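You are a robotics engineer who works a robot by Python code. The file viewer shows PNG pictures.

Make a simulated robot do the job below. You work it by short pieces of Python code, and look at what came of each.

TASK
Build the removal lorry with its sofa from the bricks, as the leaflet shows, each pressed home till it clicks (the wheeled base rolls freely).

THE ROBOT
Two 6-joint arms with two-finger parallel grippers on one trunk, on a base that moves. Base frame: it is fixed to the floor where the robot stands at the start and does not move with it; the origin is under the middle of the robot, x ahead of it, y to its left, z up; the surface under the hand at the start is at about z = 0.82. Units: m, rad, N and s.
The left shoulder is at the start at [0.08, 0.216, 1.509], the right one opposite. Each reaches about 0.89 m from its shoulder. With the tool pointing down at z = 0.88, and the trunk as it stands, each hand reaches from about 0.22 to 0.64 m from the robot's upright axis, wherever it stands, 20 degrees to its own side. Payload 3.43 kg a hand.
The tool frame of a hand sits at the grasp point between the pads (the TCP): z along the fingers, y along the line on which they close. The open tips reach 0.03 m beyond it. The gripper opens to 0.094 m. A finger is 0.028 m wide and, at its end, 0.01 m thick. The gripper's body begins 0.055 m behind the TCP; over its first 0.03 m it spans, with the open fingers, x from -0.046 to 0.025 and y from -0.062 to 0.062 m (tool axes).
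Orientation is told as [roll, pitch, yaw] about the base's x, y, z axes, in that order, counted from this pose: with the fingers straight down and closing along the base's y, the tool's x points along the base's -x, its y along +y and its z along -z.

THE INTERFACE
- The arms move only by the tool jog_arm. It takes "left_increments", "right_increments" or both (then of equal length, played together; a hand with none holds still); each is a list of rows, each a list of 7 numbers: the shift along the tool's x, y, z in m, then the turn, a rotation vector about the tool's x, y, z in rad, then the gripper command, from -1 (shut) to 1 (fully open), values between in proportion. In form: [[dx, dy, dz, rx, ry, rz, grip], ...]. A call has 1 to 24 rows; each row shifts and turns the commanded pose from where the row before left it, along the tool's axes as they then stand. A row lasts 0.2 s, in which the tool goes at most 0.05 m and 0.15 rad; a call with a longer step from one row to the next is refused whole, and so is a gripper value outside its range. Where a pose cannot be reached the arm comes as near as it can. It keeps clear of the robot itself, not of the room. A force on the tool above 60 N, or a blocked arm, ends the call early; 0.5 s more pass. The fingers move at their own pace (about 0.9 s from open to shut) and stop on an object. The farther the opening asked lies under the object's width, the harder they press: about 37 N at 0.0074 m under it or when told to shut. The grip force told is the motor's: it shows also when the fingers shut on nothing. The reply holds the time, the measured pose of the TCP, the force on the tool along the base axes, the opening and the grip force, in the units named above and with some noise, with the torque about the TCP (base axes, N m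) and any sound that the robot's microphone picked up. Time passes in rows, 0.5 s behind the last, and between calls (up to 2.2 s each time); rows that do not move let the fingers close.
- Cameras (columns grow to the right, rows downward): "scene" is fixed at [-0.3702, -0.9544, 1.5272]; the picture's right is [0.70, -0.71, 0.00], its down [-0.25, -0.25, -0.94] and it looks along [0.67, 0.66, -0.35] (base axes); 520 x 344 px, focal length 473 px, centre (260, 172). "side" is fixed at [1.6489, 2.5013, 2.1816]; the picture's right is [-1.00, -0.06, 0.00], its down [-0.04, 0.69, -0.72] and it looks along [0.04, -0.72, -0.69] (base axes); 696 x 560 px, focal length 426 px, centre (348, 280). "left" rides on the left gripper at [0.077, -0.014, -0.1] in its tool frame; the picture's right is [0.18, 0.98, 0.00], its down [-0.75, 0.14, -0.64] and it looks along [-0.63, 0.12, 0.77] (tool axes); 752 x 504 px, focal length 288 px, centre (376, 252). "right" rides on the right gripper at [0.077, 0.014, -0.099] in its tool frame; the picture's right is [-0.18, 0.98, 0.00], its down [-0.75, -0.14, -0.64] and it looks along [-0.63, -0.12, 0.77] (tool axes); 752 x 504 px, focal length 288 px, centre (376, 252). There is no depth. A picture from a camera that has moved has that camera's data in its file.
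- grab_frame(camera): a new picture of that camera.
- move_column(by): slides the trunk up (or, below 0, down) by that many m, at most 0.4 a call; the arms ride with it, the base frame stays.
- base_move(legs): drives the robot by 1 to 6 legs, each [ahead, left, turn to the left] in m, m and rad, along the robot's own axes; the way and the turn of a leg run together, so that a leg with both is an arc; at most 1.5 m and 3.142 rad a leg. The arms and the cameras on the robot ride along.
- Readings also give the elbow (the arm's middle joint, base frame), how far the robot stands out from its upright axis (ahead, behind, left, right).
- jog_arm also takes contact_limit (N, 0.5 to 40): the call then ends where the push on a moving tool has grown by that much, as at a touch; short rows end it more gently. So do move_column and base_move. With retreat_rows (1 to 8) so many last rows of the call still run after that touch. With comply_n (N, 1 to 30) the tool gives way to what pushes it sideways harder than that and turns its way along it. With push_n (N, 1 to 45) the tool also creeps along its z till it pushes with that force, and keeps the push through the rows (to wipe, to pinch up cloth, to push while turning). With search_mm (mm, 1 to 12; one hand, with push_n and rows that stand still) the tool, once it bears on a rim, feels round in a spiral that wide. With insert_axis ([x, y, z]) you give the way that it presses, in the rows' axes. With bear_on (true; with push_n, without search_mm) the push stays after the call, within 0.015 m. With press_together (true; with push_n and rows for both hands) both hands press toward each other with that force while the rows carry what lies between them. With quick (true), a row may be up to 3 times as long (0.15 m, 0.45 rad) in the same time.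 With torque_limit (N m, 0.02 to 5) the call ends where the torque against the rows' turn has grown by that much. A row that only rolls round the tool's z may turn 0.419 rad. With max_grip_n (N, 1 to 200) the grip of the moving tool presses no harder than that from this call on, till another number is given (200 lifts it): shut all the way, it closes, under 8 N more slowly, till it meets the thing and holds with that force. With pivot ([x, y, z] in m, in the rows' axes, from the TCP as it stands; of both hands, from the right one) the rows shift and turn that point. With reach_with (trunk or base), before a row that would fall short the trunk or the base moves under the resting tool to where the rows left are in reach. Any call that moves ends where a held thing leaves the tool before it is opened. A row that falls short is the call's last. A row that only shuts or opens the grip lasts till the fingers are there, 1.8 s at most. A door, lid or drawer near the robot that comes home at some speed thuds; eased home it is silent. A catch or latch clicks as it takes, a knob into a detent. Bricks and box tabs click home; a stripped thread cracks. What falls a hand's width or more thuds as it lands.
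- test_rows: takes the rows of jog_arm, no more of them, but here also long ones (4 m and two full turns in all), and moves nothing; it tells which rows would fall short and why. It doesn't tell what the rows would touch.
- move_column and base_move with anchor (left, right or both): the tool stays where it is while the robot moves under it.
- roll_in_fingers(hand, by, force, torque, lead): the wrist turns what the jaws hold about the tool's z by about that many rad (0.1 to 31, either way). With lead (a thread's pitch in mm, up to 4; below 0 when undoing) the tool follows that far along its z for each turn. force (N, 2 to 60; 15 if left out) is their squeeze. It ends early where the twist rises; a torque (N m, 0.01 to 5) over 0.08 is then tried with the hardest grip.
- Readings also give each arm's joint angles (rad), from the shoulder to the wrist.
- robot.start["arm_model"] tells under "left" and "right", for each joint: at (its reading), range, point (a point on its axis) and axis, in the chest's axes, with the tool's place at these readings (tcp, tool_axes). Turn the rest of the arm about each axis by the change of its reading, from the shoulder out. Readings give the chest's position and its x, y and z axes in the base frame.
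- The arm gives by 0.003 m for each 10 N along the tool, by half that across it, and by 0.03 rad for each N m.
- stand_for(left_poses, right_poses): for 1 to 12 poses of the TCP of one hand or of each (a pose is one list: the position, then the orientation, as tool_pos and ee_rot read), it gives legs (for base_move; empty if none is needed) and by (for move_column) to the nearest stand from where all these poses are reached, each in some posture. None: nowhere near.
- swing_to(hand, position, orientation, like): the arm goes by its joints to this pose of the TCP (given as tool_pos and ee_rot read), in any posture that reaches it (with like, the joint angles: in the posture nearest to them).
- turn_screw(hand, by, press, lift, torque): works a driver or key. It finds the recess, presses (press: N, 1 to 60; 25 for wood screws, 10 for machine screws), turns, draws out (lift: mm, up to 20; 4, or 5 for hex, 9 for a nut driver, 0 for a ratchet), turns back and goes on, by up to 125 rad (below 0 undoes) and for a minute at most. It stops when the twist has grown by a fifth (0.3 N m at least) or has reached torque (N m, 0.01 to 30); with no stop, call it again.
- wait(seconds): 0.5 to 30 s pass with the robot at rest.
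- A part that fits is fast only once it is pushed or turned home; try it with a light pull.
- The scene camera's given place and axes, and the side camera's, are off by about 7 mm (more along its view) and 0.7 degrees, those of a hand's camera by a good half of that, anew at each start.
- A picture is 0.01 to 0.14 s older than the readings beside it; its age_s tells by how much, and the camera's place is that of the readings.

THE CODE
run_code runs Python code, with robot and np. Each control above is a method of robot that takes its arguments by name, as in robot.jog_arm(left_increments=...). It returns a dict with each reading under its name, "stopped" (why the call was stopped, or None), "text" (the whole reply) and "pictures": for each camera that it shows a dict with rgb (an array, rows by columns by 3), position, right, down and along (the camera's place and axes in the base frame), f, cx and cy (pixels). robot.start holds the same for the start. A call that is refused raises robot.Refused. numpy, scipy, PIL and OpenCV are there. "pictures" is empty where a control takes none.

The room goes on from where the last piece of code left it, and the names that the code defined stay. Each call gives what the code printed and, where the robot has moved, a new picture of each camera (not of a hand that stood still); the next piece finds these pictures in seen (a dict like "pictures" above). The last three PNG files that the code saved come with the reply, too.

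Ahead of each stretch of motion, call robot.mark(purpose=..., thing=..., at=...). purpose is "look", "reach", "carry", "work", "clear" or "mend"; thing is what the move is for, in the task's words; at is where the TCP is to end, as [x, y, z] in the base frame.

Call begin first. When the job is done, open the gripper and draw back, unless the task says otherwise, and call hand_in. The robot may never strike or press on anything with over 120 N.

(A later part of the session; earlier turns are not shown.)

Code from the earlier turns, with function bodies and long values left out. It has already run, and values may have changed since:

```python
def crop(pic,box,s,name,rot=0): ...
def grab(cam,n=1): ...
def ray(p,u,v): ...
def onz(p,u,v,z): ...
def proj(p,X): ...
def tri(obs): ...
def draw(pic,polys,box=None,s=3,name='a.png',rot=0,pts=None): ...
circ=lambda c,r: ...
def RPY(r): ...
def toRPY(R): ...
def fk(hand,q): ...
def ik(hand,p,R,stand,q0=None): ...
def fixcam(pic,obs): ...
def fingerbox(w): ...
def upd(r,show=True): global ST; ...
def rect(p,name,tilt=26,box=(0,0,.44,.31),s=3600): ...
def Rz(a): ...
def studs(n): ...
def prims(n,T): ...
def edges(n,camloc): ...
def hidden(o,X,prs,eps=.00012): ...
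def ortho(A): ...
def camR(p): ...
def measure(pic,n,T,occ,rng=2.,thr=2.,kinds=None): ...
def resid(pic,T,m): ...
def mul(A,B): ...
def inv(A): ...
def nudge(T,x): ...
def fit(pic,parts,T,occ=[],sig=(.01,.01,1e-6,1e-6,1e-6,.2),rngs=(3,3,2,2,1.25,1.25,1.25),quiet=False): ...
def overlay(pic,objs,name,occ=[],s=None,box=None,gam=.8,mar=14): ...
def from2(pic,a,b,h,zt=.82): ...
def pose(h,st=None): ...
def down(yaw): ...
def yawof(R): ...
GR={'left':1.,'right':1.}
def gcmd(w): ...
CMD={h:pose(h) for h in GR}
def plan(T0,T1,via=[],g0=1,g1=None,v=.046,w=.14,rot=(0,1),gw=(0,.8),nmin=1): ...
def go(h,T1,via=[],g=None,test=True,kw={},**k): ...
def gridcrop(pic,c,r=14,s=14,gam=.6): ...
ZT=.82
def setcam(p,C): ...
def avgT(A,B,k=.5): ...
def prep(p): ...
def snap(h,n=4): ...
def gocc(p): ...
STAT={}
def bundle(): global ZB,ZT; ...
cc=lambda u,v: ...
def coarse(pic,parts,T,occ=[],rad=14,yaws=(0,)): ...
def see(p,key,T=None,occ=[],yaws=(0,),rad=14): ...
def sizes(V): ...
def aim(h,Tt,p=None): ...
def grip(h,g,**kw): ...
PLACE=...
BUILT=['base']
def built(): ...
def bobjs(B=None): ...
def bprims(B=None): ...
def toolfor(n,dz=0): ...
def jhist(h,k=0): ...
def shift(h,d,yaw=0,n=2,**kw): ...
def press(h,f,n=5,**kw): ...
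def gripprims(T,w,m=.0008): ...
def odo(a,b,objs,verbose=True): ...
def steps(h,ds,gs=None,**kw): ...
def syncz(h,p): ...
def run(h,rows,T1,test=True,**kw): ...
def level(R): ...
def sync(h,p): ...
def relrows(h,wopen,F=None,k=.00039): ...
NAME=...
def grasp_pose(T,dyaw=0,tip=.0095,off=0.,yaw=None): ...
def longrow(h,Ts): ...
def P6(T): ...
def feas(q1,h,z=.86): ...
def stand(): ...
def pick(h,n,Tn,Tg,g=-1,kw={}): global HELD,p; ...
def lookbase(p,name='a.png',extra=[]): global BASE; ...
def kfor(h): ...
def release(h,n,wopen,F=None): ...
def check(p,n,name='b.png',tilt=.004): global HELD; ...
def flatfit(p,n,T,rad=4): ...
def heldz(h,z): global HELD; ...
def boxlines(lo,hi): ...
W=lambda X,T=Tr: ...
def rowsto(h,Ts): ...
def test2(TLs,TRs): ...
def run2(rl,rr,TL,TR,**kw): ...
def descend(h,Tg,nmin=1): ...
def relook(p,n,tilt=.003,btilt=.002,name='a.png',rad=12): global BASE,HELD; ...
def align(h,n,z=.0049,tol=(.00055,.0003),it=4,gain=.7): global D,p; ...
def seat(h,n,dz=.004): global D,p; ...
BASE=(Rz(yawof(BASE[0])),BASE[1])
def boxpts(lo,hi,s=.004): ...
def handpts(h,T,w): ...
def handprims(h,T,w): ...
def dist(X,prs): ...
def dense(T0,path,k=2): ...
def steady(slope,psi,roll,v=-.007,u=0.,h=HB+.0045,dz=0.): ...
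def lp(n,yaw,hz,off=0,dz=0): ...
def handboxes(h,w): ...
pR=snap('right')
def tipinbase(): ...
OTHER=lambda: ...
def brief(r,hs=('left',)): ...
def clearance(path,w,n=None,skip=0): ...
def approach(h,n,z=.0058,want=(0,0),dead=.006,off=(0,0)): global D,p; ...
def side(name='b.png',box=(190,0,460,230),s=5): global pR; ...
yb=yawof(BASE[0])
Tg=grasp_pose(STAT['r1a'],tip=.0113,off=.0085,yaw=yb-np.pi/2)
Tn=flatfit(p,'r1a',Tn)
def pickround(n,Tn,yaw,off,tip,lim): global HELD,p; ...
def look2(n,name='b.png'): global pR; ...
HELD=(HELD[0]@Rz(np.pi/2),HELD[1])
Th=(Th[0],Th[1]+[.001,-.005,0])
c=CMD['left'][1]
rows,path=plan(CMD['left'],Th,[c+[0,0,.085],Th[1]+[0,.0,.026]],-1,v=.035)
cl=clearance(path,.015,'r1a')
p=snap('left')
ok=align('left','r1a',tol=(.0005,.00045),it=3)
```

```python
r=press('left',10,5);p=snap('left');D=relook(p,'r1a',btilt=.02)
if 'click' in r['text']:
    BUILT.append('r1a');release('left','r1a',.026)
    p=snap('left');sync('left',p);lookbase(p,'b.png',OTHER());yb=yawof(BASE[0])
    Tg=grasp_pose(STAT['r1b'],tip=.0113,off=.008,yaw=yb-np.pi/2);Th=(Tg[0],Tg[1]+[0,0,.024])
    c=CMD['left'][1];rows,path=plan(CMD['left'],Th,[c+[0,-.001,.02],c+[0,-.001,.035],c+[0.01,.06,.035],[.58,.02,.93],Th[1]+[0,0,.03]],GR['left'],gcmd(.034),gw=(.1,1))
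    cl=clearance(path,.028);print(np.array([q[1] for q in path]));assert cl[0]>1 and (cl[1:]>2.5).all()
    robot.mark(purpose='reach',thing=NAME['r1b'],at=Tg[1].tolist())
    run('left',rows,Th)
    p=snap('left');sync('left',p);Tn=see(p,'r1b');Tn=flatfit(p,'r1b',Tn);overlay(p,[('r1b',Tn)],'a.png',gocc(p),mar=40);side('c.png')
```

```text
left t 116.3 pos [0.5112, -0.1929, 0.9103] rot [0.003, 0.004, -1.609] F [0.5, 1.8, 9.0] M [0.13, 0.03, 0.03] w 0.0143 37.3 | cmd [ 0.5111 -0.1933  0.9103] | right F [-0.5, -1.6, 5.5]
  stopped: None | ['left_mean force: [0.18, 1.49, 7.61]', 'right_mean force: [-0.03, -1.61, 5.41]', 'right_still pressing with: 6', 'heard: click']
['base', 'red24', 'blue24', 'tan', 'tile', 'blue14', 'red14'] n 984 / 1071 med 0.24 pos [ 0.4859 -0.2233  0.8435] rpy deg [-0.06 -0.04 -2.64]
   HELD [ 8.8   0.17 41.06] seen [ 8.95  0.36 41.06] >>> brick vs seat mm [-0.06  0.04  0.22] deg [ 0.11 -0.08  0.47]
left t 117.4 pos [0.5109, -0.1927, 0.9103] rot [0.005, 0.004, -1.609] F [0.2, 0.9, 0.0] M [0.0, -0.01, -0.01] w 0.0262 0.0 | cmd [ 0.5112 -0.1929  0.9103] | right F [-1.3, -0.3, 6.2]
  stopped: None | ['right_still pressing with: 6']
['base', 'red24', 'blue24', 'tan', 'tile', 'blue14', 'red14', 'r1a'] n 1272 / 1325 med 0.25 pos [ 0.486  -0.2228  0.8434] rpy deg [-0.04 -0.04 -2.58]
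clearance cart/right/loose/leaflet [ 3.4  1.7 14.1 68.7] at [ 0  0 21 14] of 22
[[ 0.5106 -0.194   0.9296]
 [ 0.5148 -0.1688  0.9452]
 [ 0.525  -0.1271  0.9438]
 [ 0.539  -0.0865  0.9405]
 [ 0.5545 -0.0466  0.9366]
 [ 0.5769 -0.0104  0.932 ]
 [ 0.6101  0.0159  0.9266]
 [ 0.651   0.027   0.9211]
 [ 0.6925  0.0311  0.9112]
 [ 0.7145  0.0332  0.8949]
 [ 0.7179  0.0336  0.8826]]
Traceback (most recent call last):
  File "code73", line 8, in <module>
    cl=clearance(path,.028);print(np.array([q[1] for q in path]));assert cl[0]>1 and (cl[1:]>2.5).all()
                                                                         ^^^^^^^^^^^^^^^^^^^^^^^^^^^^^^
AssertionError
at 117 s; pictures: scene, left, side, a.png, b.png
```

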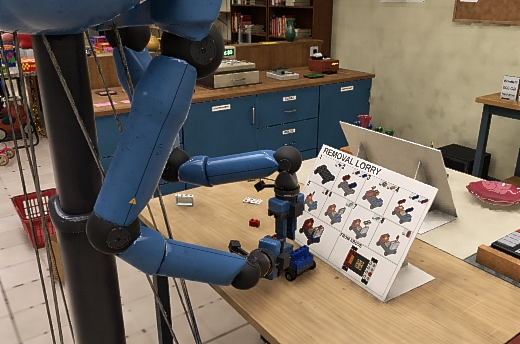

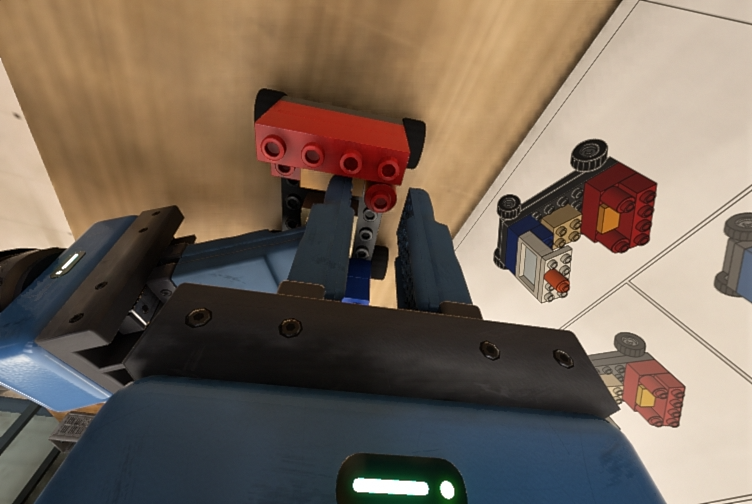

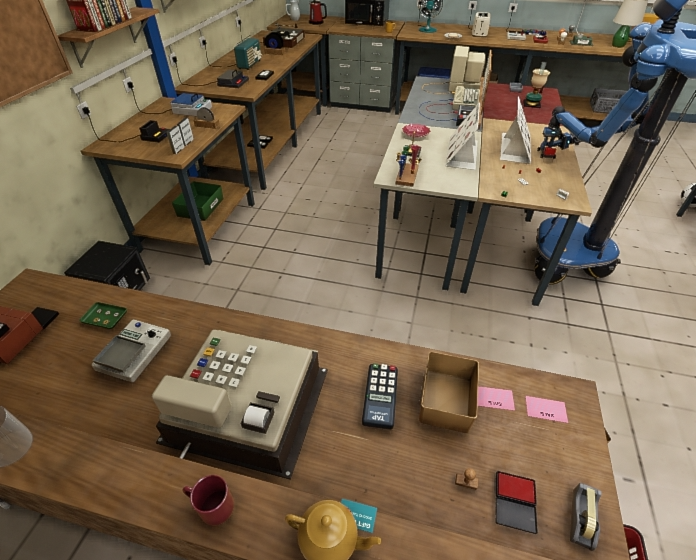

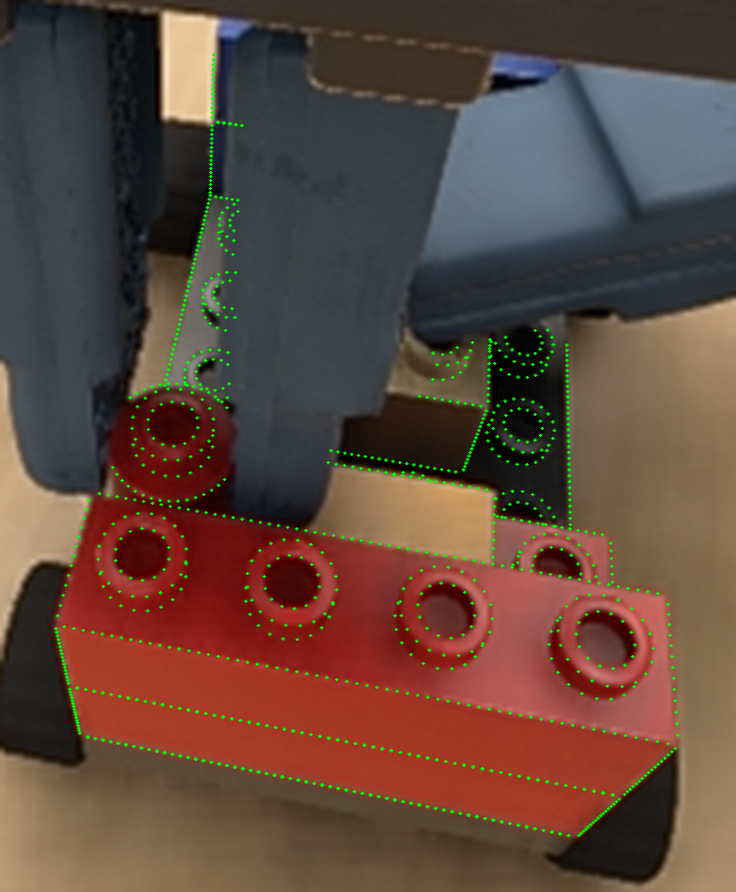

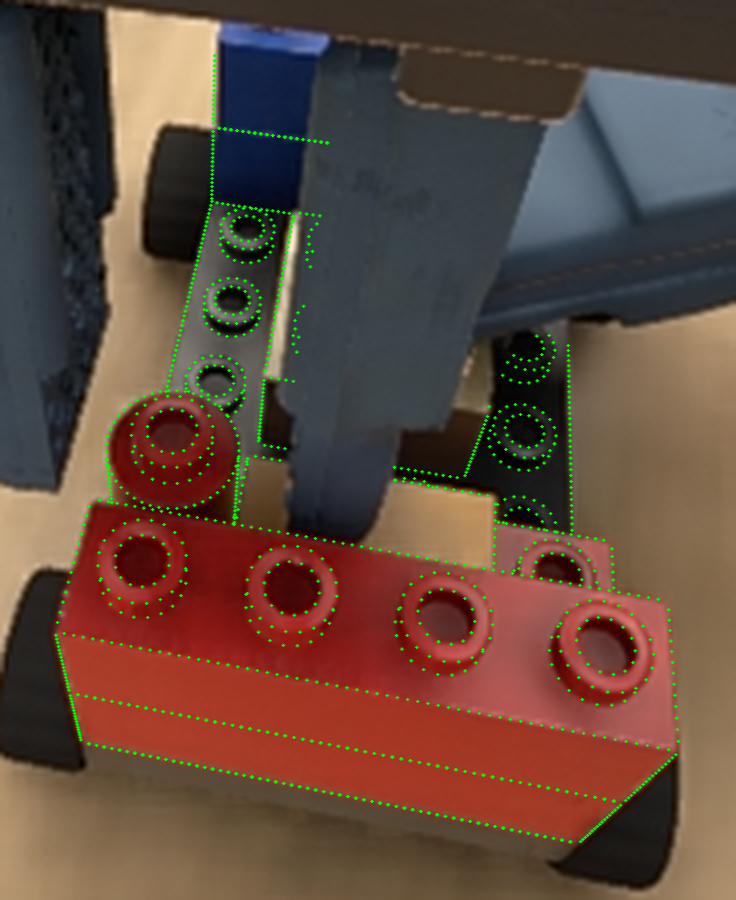

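```python
rows,path=plan(CMD['left'],Th,[c+[0.001,0,.02],c+[0.001,0,.038],c+[0.01,.06,.038],[.58,.02,.93],Th[1]+[0,0,.03]],GR['left'],gcmd(.034),gw=(.1,1))
cl=clearance(path,.026);assert (cl>2).all()
robot.mark(purpose='reach',thing=NAME['r1b'],at=Tg[1].tolist())
run('left',rows,Th)
p=snap('left');sync('left',p);Tn=see(p,'r1b');Tn=flatfit(p,'r1b',Tn);overlay(p,[('r1b',Tn)],'a.png',gocc(p),mar=40);side('c.png')
```

```text
clearance cart/right/loose/leaflet [ 3.   1.7 13.5 68.7] at [ 0  0 21 14] of 22
Traceback (most recent call last):
  File "code74", line 3, in <module>
    cl=clearance(path,.026);assert (cl>2).all()
                                   ~~~~~~~~~~^^
AssertionError
at 117 s; pictures: none, as the robot has not moved
```

```python
robot.mark(purpose='reach',thing=NAME['r1b'],at=Tg[1].tolist())
run('left',rows,Th)
p=snap('left');sync('left',p);Tn=see(p,'r1b');Tn=flatfit(p,'r1b',Tn);Tw=see(p,'white',rad=8);see(p,'r12',rad=8);overlay(p,[('r1b',Tn)],'a.png',gocc(p),mar=40);side('c.png')
```

```text
left t 120.0 pos [0.7174, 0.0332, 0.8827] rot [0.004, 0.003, -1.617] F [0.6, 0.6, 0.5] M [-0.02, -0.02, 0.0] w 0.0345 0.1 | cmd [0.7179 0.0336 0.8826] | right F [0.4, -0.4, 6.1]
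  stopped: None | ['right_still pressing with: 6']
['r1b'] n 151 / 152 med 0.25 pos [0.7181 0.0399 0.8172] rpy deg [ 0.   -0.    0.77]
['r1b'] n 152 / 152 med 0.25 pos [0.7181 0.0402 0.8179] rpy deg [-0.  -0.  10.1]
['white'] n 28 / 28 med 0.22 pos [0.7242 0.1473 0.8173] rpy deg [ -0.   -0.  -69.1]
['r12'] n 259 / 259 med 0.13 pos [0.5961 0.0124 0.8169] rpy deg [  0.    -0.   110.77]
right tip [-1.  -1.1 25. ]
at 120 s; pictures: scene, left, side, a.png, c.png
```

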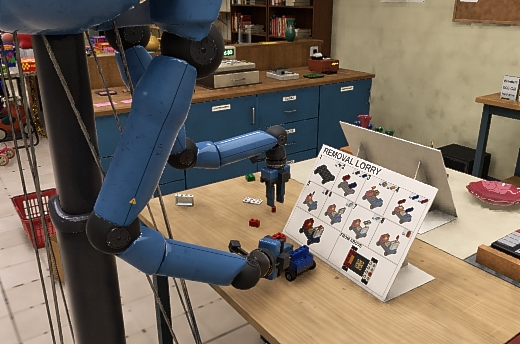

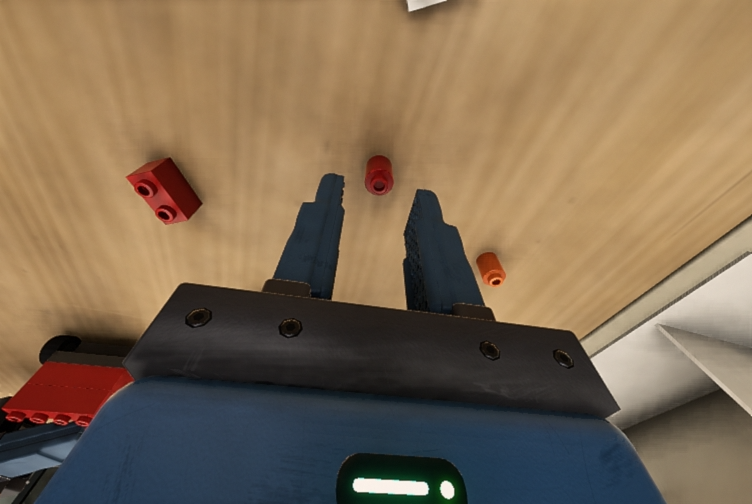

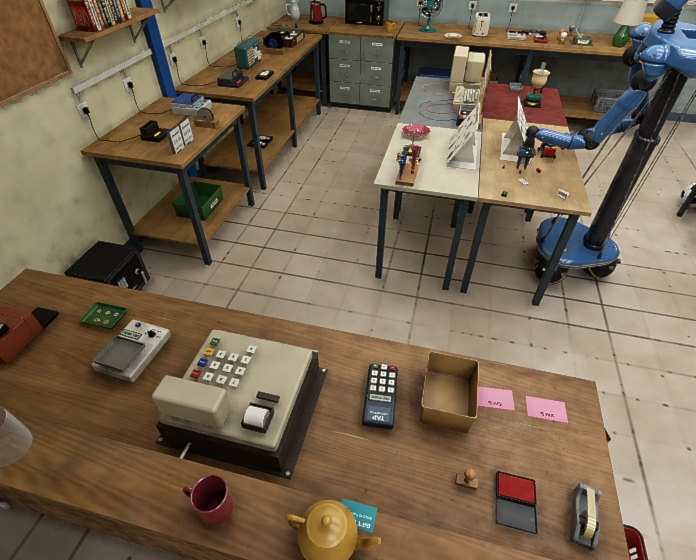

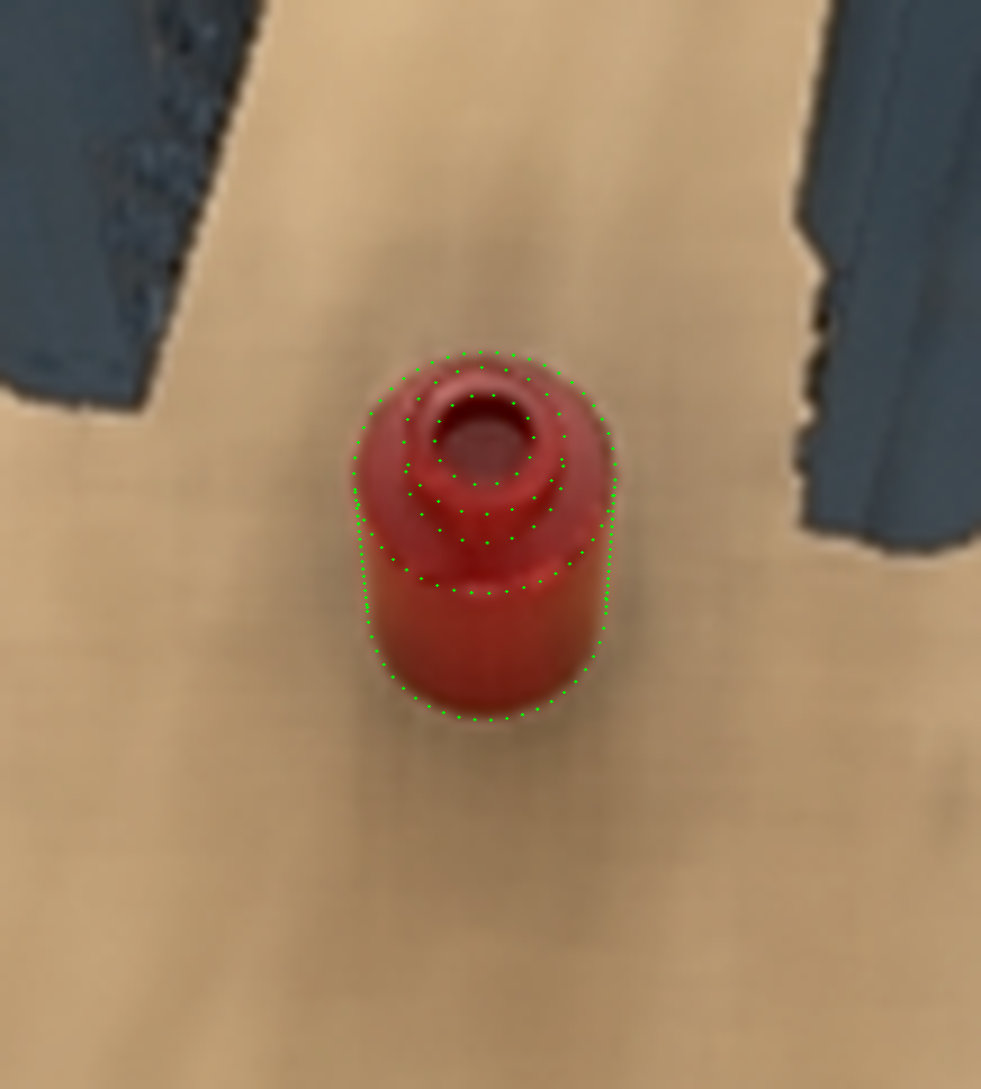

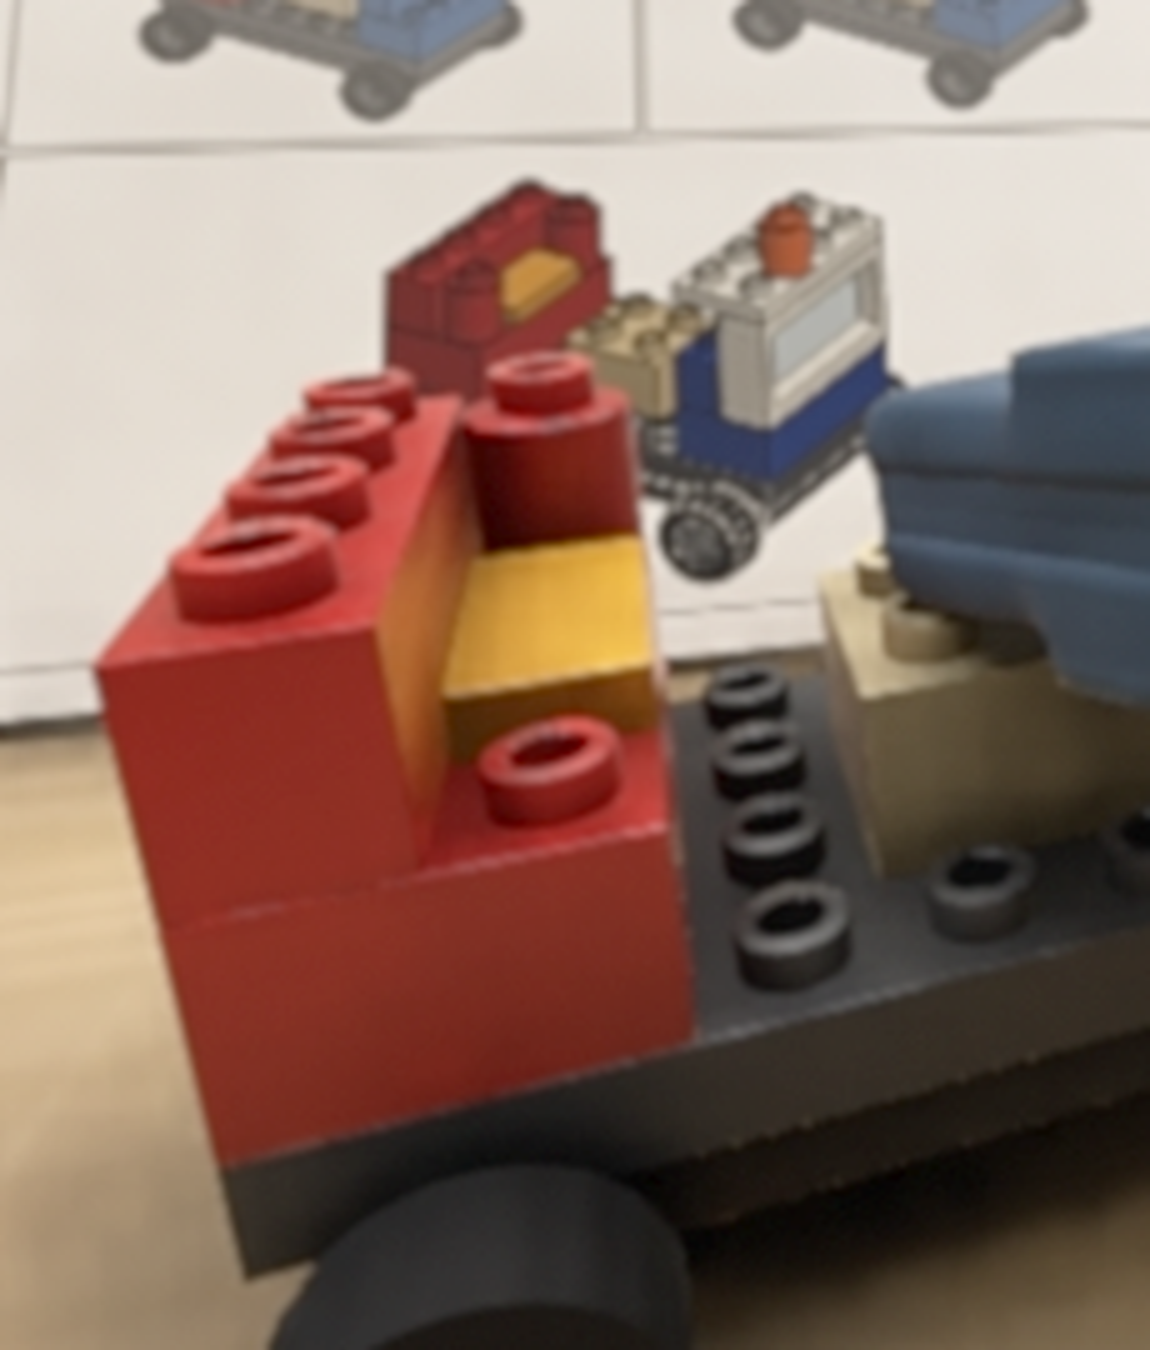

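```python
STAT['r12']=(STAT['r12'][0],np.array([.5961,.0135,ZT]))
pickround('r1b',Tn,yb-np.pi/2,.0078,.0113,(.0009,.003,.001))
HELD=(HELD[0]@Rz(np.pi/2),HELD[1]);HZ=None
Th=toolfor('r1b',.021);Th=(Th[0],Th[1]+[-.001,-.0035,0])
c=CMD['left'][1];rows,path=plan(CMD['left'],Th,[c+[0,0,.07],[.56,0,.955],Th[1]+[0.005,.02,.024],Th[1]+[0,.0,.02]],-1)
cl=clearance(path,.015,'r1b');print(np.array([q[1] for q in path]));assert (cl>2.5).all()
robot.mark(purpose='carry',thing=NAME['r1b'],at=toolfor('r1b')[1].tolist())
run('left',rows,Th)
p=snap('left');sync('left',p);D=relook(p,'r1b');D2=look2('r1b');clearance([toolfor('r1b')],.015)
```

```text
left t 121.1 pos [0.7193, 0.0327, 0.8605] rot [0.006, 0.003, -1.617] F [0.4, 0.0, 0.7] M [-0.03, 0.0, -0.01] w 0.0345 0.0 | cmd [0.7177 0.0324 0.8586] | right F [-0.7, -0.5, 5.4]
  stopped: None | ['right_still pressing with: 6']
['r1b'] n 149 / 152 med 0.28 pos [0.7179 0.0408 0.8179] rpy deg [-0.   -0.   19.85]
in tool [ 8.6632 -1.2076 42.3088]
left t 121.6 pos [0.7174, 0.0333, 0.8569] rot [0.006, 0.003, -1.617] F [1.1, 0.1, -0.2] M [-0.03, -0.01, -0.02] w 0.0345 0.1 | cmd [0.7168 0.0332 0.8573] | right F [-0.4, -0.5, 6.1]
  stopped: None | ['right_still pressing with: 6']
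['r1b'] n 149 / 152 med 0.34 pos [0.7173 0.0411 0.8179] rpy deg [ 0.   -0.   20.89]
in tool [ 8.0143  0.1408 39.412 ]
left t 122.1 pos [0.7177, 0.0332, 0.8592] rot [0.006, 0.003, -1.617] F [-0.1, 0.3, -0.6] M [0.0, 0.01, -0.01] w 0.0345 0.2 | cmd [0.7169 0.0333 0.8584] | right F [-0.3, -0.6, 5.9]
  stopped: None | ['right_still pressing with: 6']
['r1b'] n 149 / 152 med 0.36 pos [0.7182 0.0409 0.8179] rpy deg [ 0.   -0.   19.15]
in tool [ 7.6143  0.3719 41.2323]
left t 123.1 pos [0.7176, 0.0332, 0.8597] rot [0.006, 0.003, -1.615] F [0.1, -0.8, 0.3] M [0.07, -0.01, 0.01] w 0.0145 37.2 | cmd [0.7169 0.0333 0.8584] | right F [0.6, -0.2, 6.3]
  stopped: None | ['left_mean force: [0.08, 0.07, 0.19]', 'right_mean force: [-0.76, 0.01, 5.99]', 'right_still pressing with: 6']
['r1b'] n 99 / 103 med 0.3 pos [0.7178 0.0409 0.8179] rpy deg [-0.   -0.01 28.43]
HELD [ 7.8565  0.0639 41.1839]
clearance cart/right/loose/leaflet [ 4.2  3.2 64.3 66.7] at [23 23  0  6] of 24
[[ 0.7155  0.0329  0.8784]
 [ 0.7014  0.0299  0.9107]
 [ 0.668   0.0228  0.9345]
 [ 0.6281  0.0141  0.944 ]
 [ 0.5898 -0.0022  0.9494]
 [ 0.5567 -0.0277  0.9529]
 [ 0.5298 -0.0598  0.9547]
 [ 0.5085 -0.0961  0.9551]
 [ 0.4888 -0.1332  0.9549]
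 [ 0.4699 -0.1707  0.9541]
 [ 0.4625 -0.1918  0.9436]
 [ 0.4621 -0.1932  0.9311]]
left t 125.9 pos [0.4634, -0.1921, 0.9321] rot [0.005, 0.005, -1.617] F [0.2, 0.0, 0.3] M [-0.03, 0.01, -0.01] w 0.0145 36.3 | cmd [ 0.4621 -0.1932  0.9311] | right F [-0.3, -1.0, 5.7]
  stopped: None | ['right_still pressing with: 6']
['base', 'red24', 'blue24', 'tan', 'tile', 'blue14', 'red14', 'r1a'] n 1067 / 1147 med 0.25 pos [ 0.4853 -0.2221  0.8444] rpy deg [ 0.04  0.03 -2.63]
   HELD [ 7.86  0.06 41.18] seen [ 7.78  0.05 41.18] >>> brick vs seat mm [ 0.82 -2.75 20.79] deg [0.04 0.   0.  ]
   side view: brick vs seat mm [ 0.83 -2.84 21.36] 33
clearance cart/right/loose/leaflet [  1.6   4.1 209.7 118.2] at [1 0 1 1] of 2
at 126 s; pictures: scene, left, side, c.png, a.png, b.png
```

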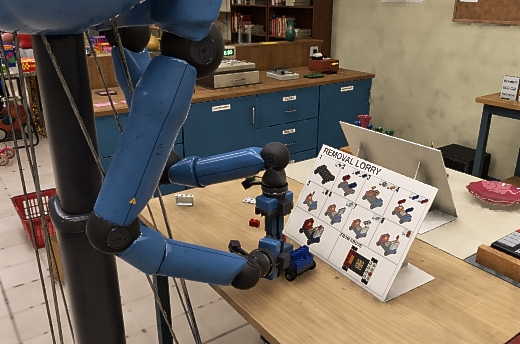

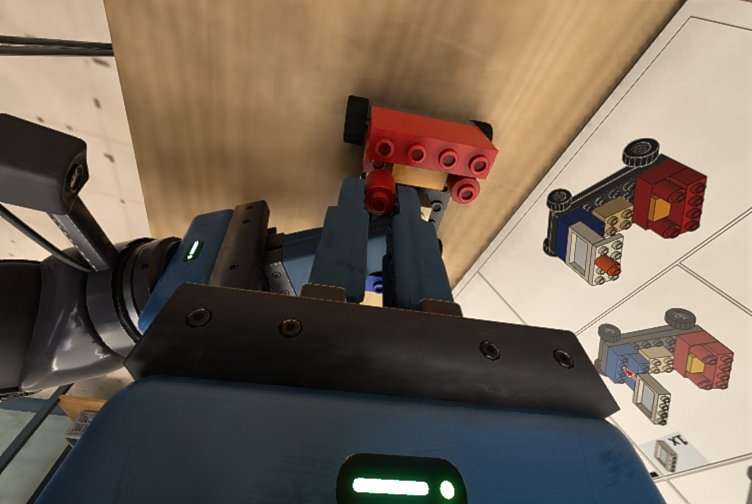

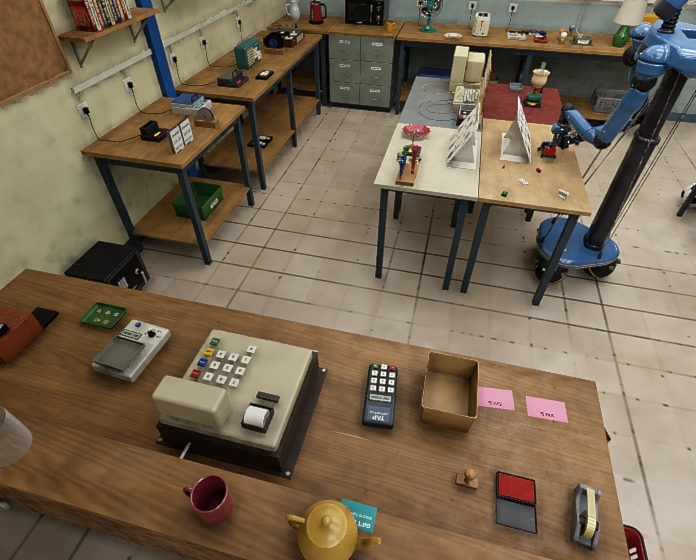

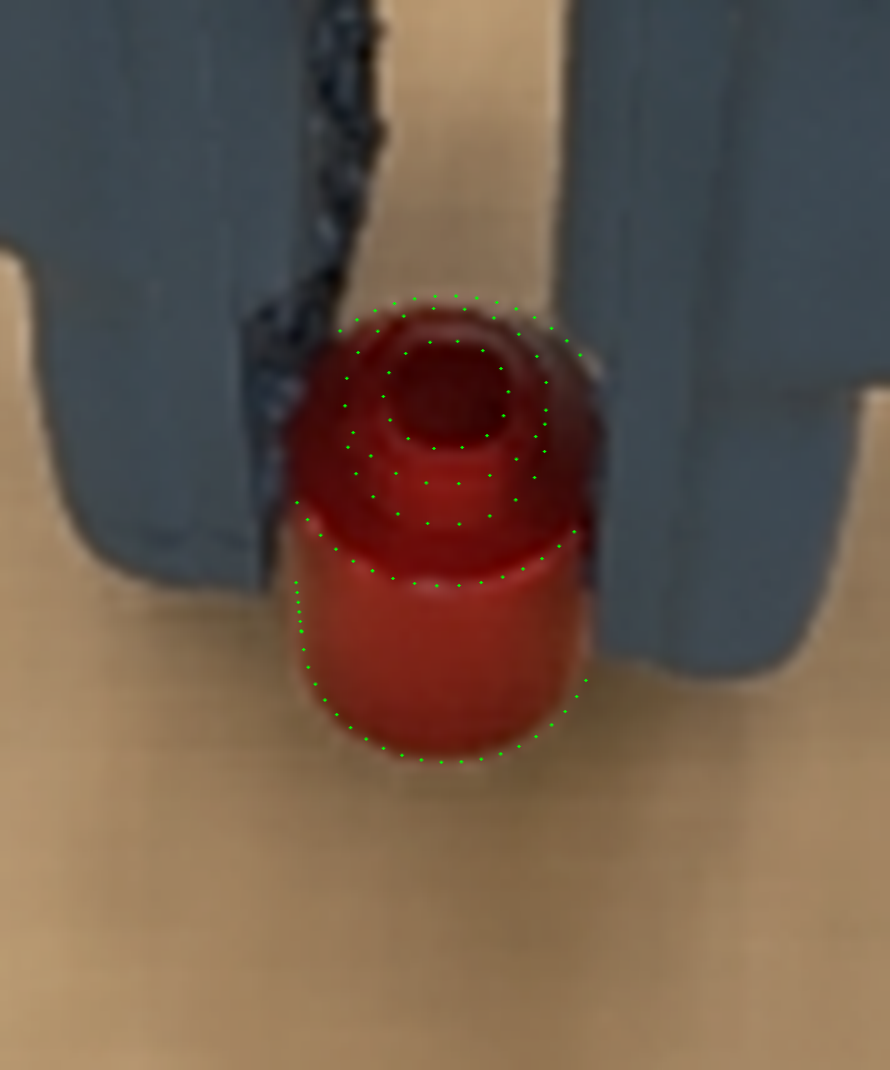

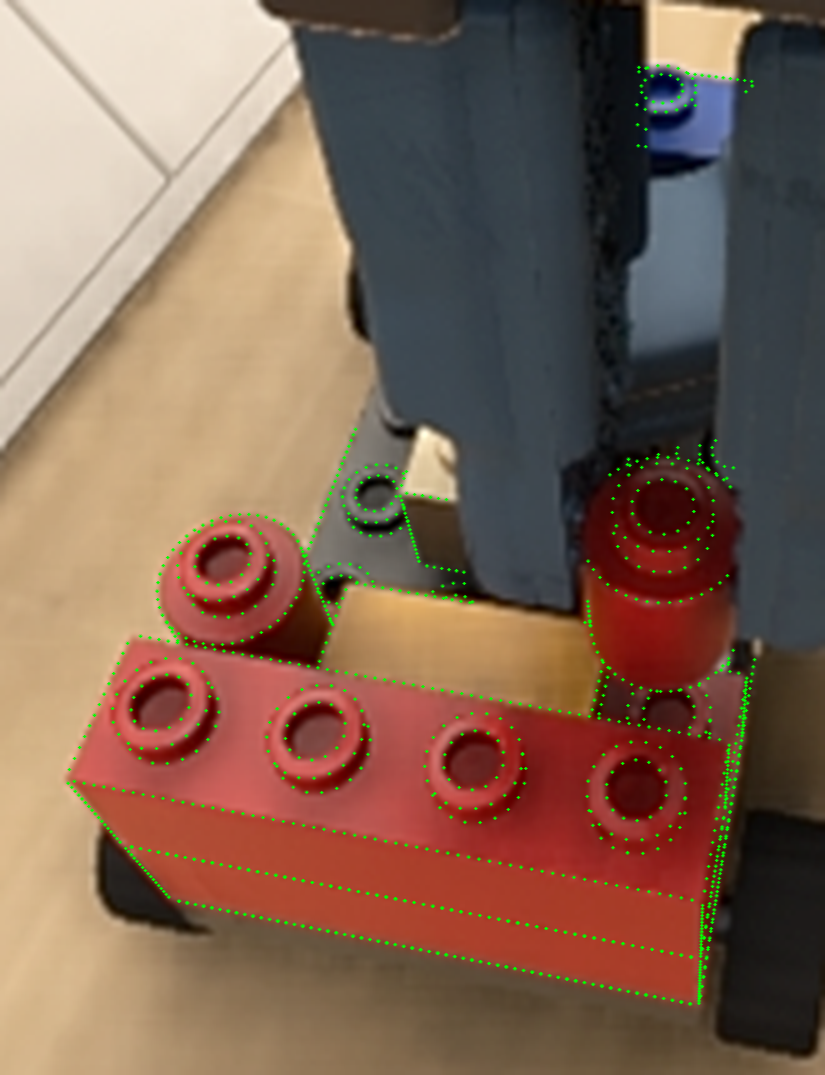

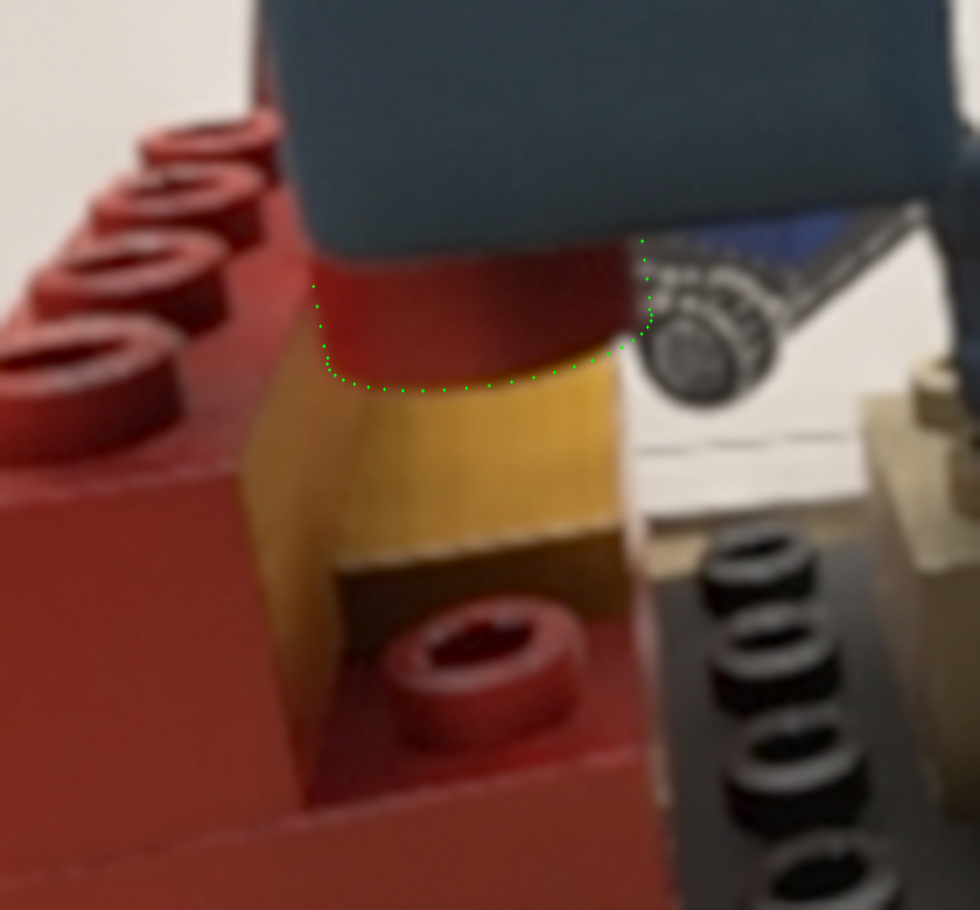

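```python
approach('left','r1b',off=(-.0007,-.001))
ok=align('left','r1b',tol=(.0005,.00045),it=3);D2=look2('r1b')
if ok and seat('left','r1b'):
    r=press('left',10,5);p=snap('left');D=relook(p,'r1b',btilt=.02)
D2=look2('r1b')
```

```text
left t 126.8 pos [0.4627, -0.1905, 0.9163] rot [0.005, 0.005, -1.617] F [0.5, 0.0, 0.0] M [0.01, 0.03, 0.02] w 0.0145 36.9 | cmd [ 0.4617 -0.19    0.917 ] | right F [-0.1, 0.5, 6.2]
  stopped: None | ['right_still pressing with: 6']
['base', 'red24', 'blue24', 'tan', 'tile', 'blue14', 'red14', 'r1a'] n 943 / 1051 med 0.25 pos [ 0.4856 -0.2227  0.8445] rpy deg [ 0.03  0.02 -2.6 ]
   HELD [ 7.86  0.06 41.18] seen [ 8.17 -0.13 41.18] >>> brick vs seat mm [-0.6  -1.33  4.33] deg [ 0.03 -0.02 -0.  ]
left t 127.3 pos [0.4639, -0.1909, 0.9153] rot [0.007, 0.002, -1.616] F [0.0, 0.1, -0.3] M [0.0, 0.0, 0.01] w 0.0145 37.0 | cmd [ 0.4622 -0.1891  0.9175] | right F [0.0, 0.0, 5.4]
  stopped: None | ['right_still pressing with: 6']
['base', 'red24', 'blue24', 'tan', 'tile', 'blue14', 'red14', 'r1a'] n 951 / 1041 med 0.25 pos [ 0.4863 -0.2234  0.8436] rpy deg [-0.01  0.02 -2.56]
   HELD [ 7.86  0.06 41.18] seen [ 8.23 -0.09 41.18] >>> brick vs seat mm [-0.19 -0.62  5.41] deg [-0.02 -0.02  0.  ]
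left t 127.8 pos [0.4632, -0.1914, 0.9152] rot [0.005, 0.004, -1.617] F [-0.2, -0.3, 0.0] M [-0.02, 0.0, 0.0] w 0.0145 37.2 | cmd [ 0.4623 -0.1887  0.917 ] | right F [-0.2, -0.4, 4.4]
  stopped: None | ['right_still pressing with: 6']
['base', 'red24', 'blue24', 'tan', 'tile', 'blue14', 'red14', 'r1a'] n 946 / 1041 med 0.25 pos [ 0.486  -0.2228  0.8441] rpy deg [ 0.03 -0.03 -2.6 ]
   HELD [ 7.86  0.06 41.18] seen [ 8.2  -0.1  41.18] >>> brick vs seat mm [ 0.   -0.88  4.4 ] deg [0.06 0.02 0.01]
left t 128.5 pos [0.463, -0.1909, 0.9152] rot [0.007, 0.003, -1.616] F [-0.1, -0.4, -0.1] M [-0.01, -0.01, -0.02] w 0.0145 37.1 | cmd [ 0.4624 -0.1881  0.9174] | right F [-1.5, 0.6, 5.8]
  stopped: None | ['right_still pressing with: 6']
['base', 'red24', 'blue24', 'tan', 'tile', 'blue14', 'red14', 'r1a'] n 936 / 1040 med 0.25 pos [ 0.4854 -0.2233  0.8439] rpy deg [-0.01  0.01 -2.57]
   HELD [ 7.86  0.06 41.18] seen [ 8.22 -0.14 41.18] >>> brick vs seat mm [-0.16 -0.63  4.33] deg [-0.   -0.06  0.03]
   side view: brick vs seat mm [-0.18 -0.1   4.72] 25
   side view: brick vs seat mm [-0.18 -0.14  4.7 ] 29
at 129 s; pictures: scene, left, side, a.png, b.png
```

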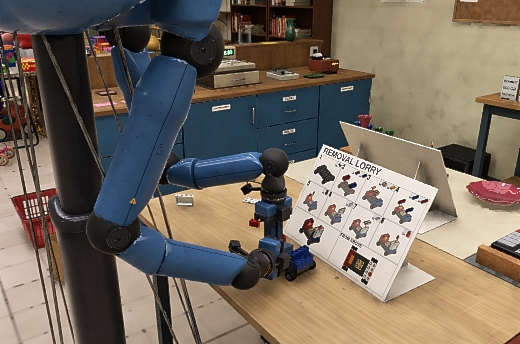

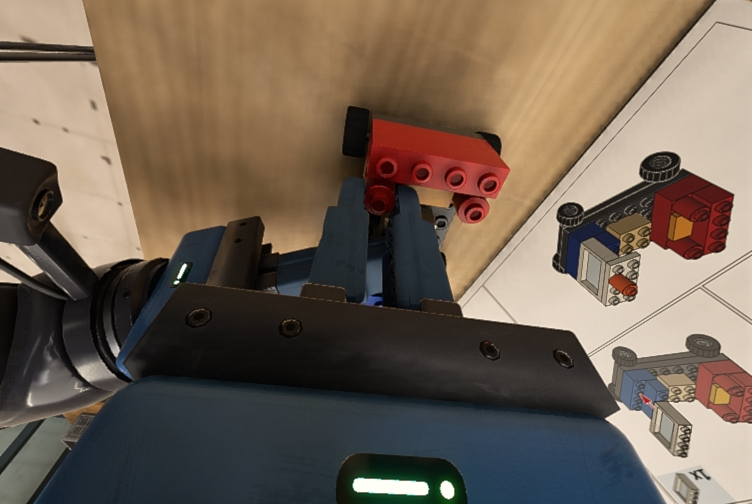

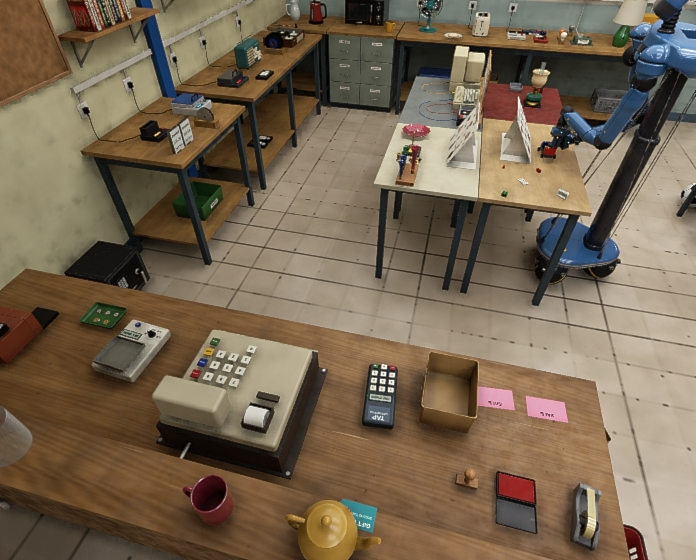

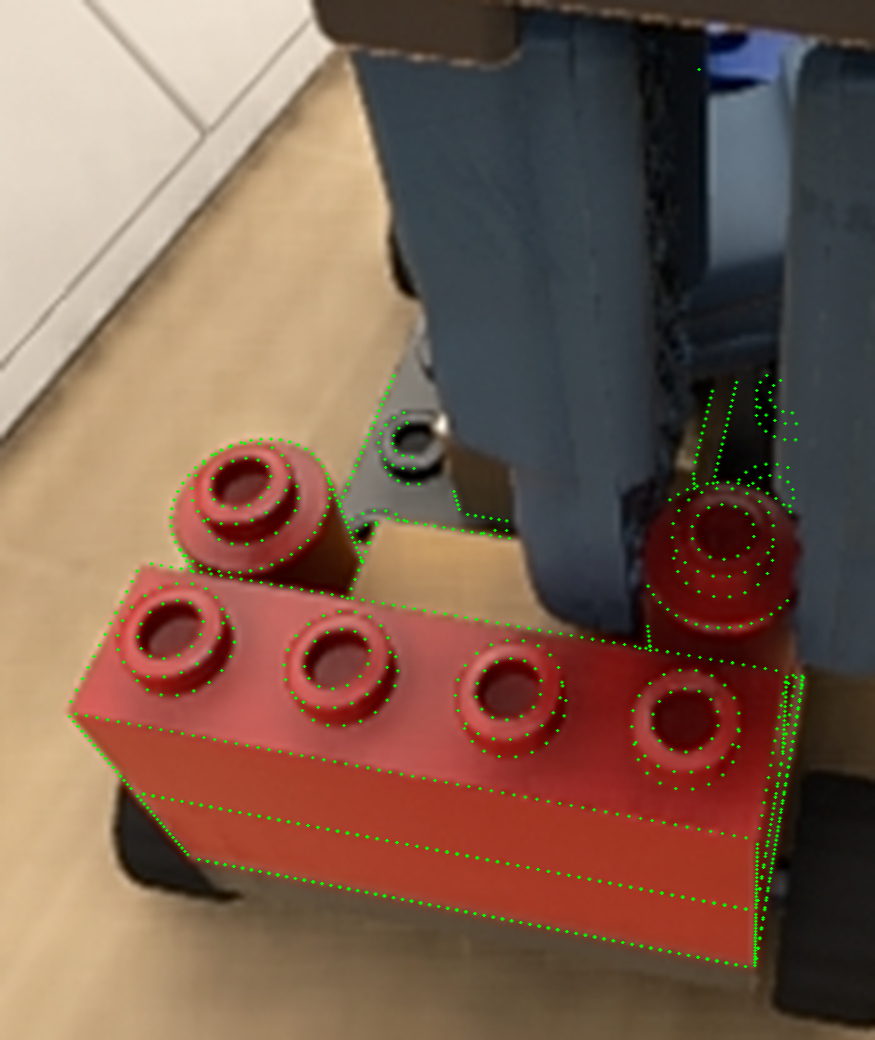

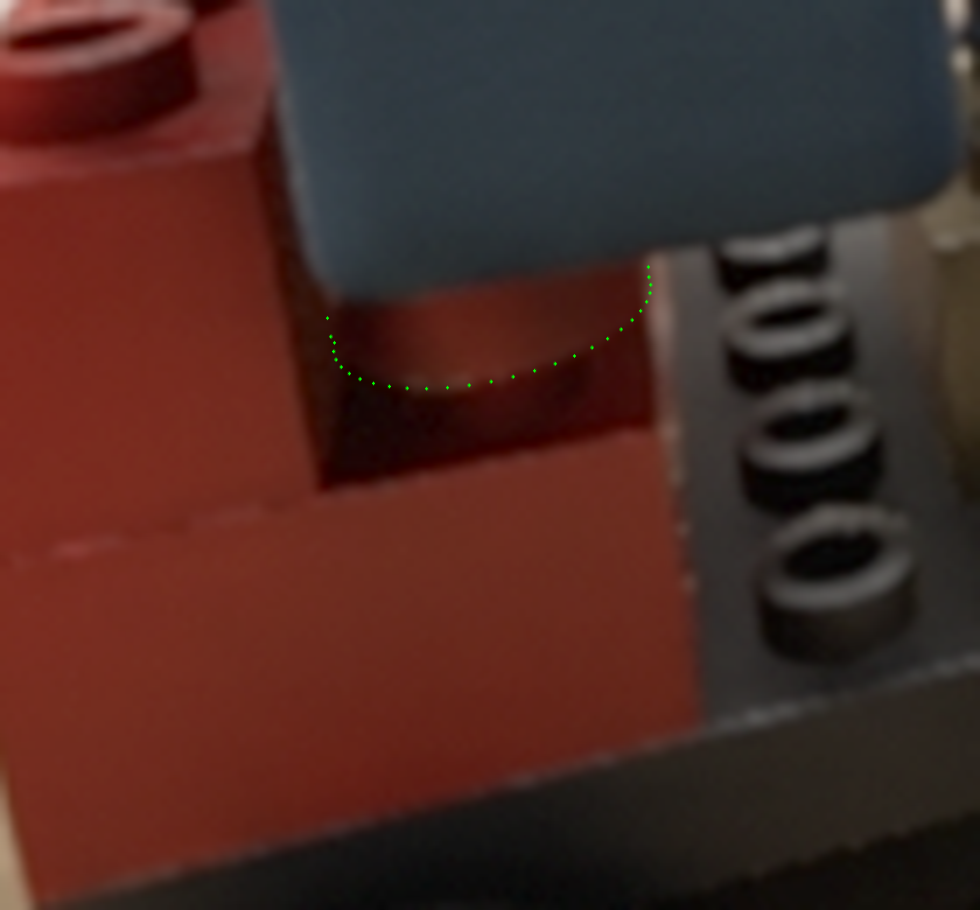

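```python
HELD=(HELD[0],HELD[1]+[.00035,0,-.0003])
if seat('left','r1b'):
    r=press('left',10,5);p=snap('left');D=relook(p,'r1b',btilt=.02)
D2=look2('r1b')
```

```text
left t 129.3 pos [0.4623, -0.189, 0.9119] rot [0.007, 0.003, -1.616] F [1.6, 1.1, 2.7] M [0.03, -0.01, -0.03] w 0.0145 36.6 | cmd [ 0.4624 -0.1881  0.9134] | right F [-0.2, -0.3, 5.0]
  stopped: None | ['right_still pressing with: 6']
['base', 'red24', 'blue24', 'tan', 'tile', 'blue14', 'red14', 'r1a'] n 949 / 1046 med 0.25 pos [ 0.4849 -0.2221  0.8432] rpy deg [-0.01  0.04 -2.56]
   HELD [ 8.21  0.06 40.88] seen [ 8.3  -0.2  40.88] >>> brick vs seat mm [-0.4   0.14  2.46] deg [ 0.02 -0.11 -0.03]
left t 130.4 pos [0.463, -0.1904, 0.9102] rot [0.007, 0.003, -1.616] F [1.7, 1.7, 8.9] M [0.12, -0.01, -0.01] w 0.0144 37.0 | cmd [ 0.4624 -0.1881  0.9102] | right F [-0.7, -0.4, 6.8]
  stopped: None | ['left_mean force: [0.86, 0.76, 6.73]', 'right_mean force: [-0.21, -0.94, 5.74]', 'right_still pressing with: 6', 'heard: click']
['base', 'red24', 'blue24', 'tan', 'tile', 'blue14', 'red14', 'r1a'] n 936 / 1035 med 0.25 pos [ 0.4854 -0.2233  0.8435] rpy deg [-0.01 -0.   -2.6 ]
   HELD [ 8.21  0.06 40.88] seen [ 8.19 -0.2  40.88] >>> brick vs seat mm [-0.28  0.13  0.26] deg [ 0.06 -0.05 -0.01]
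   side view: brick vs seat mm [-0.29  0.27 -0.09] 14
at 130 s; pictures: scene, left, side, a.png, b.png
```

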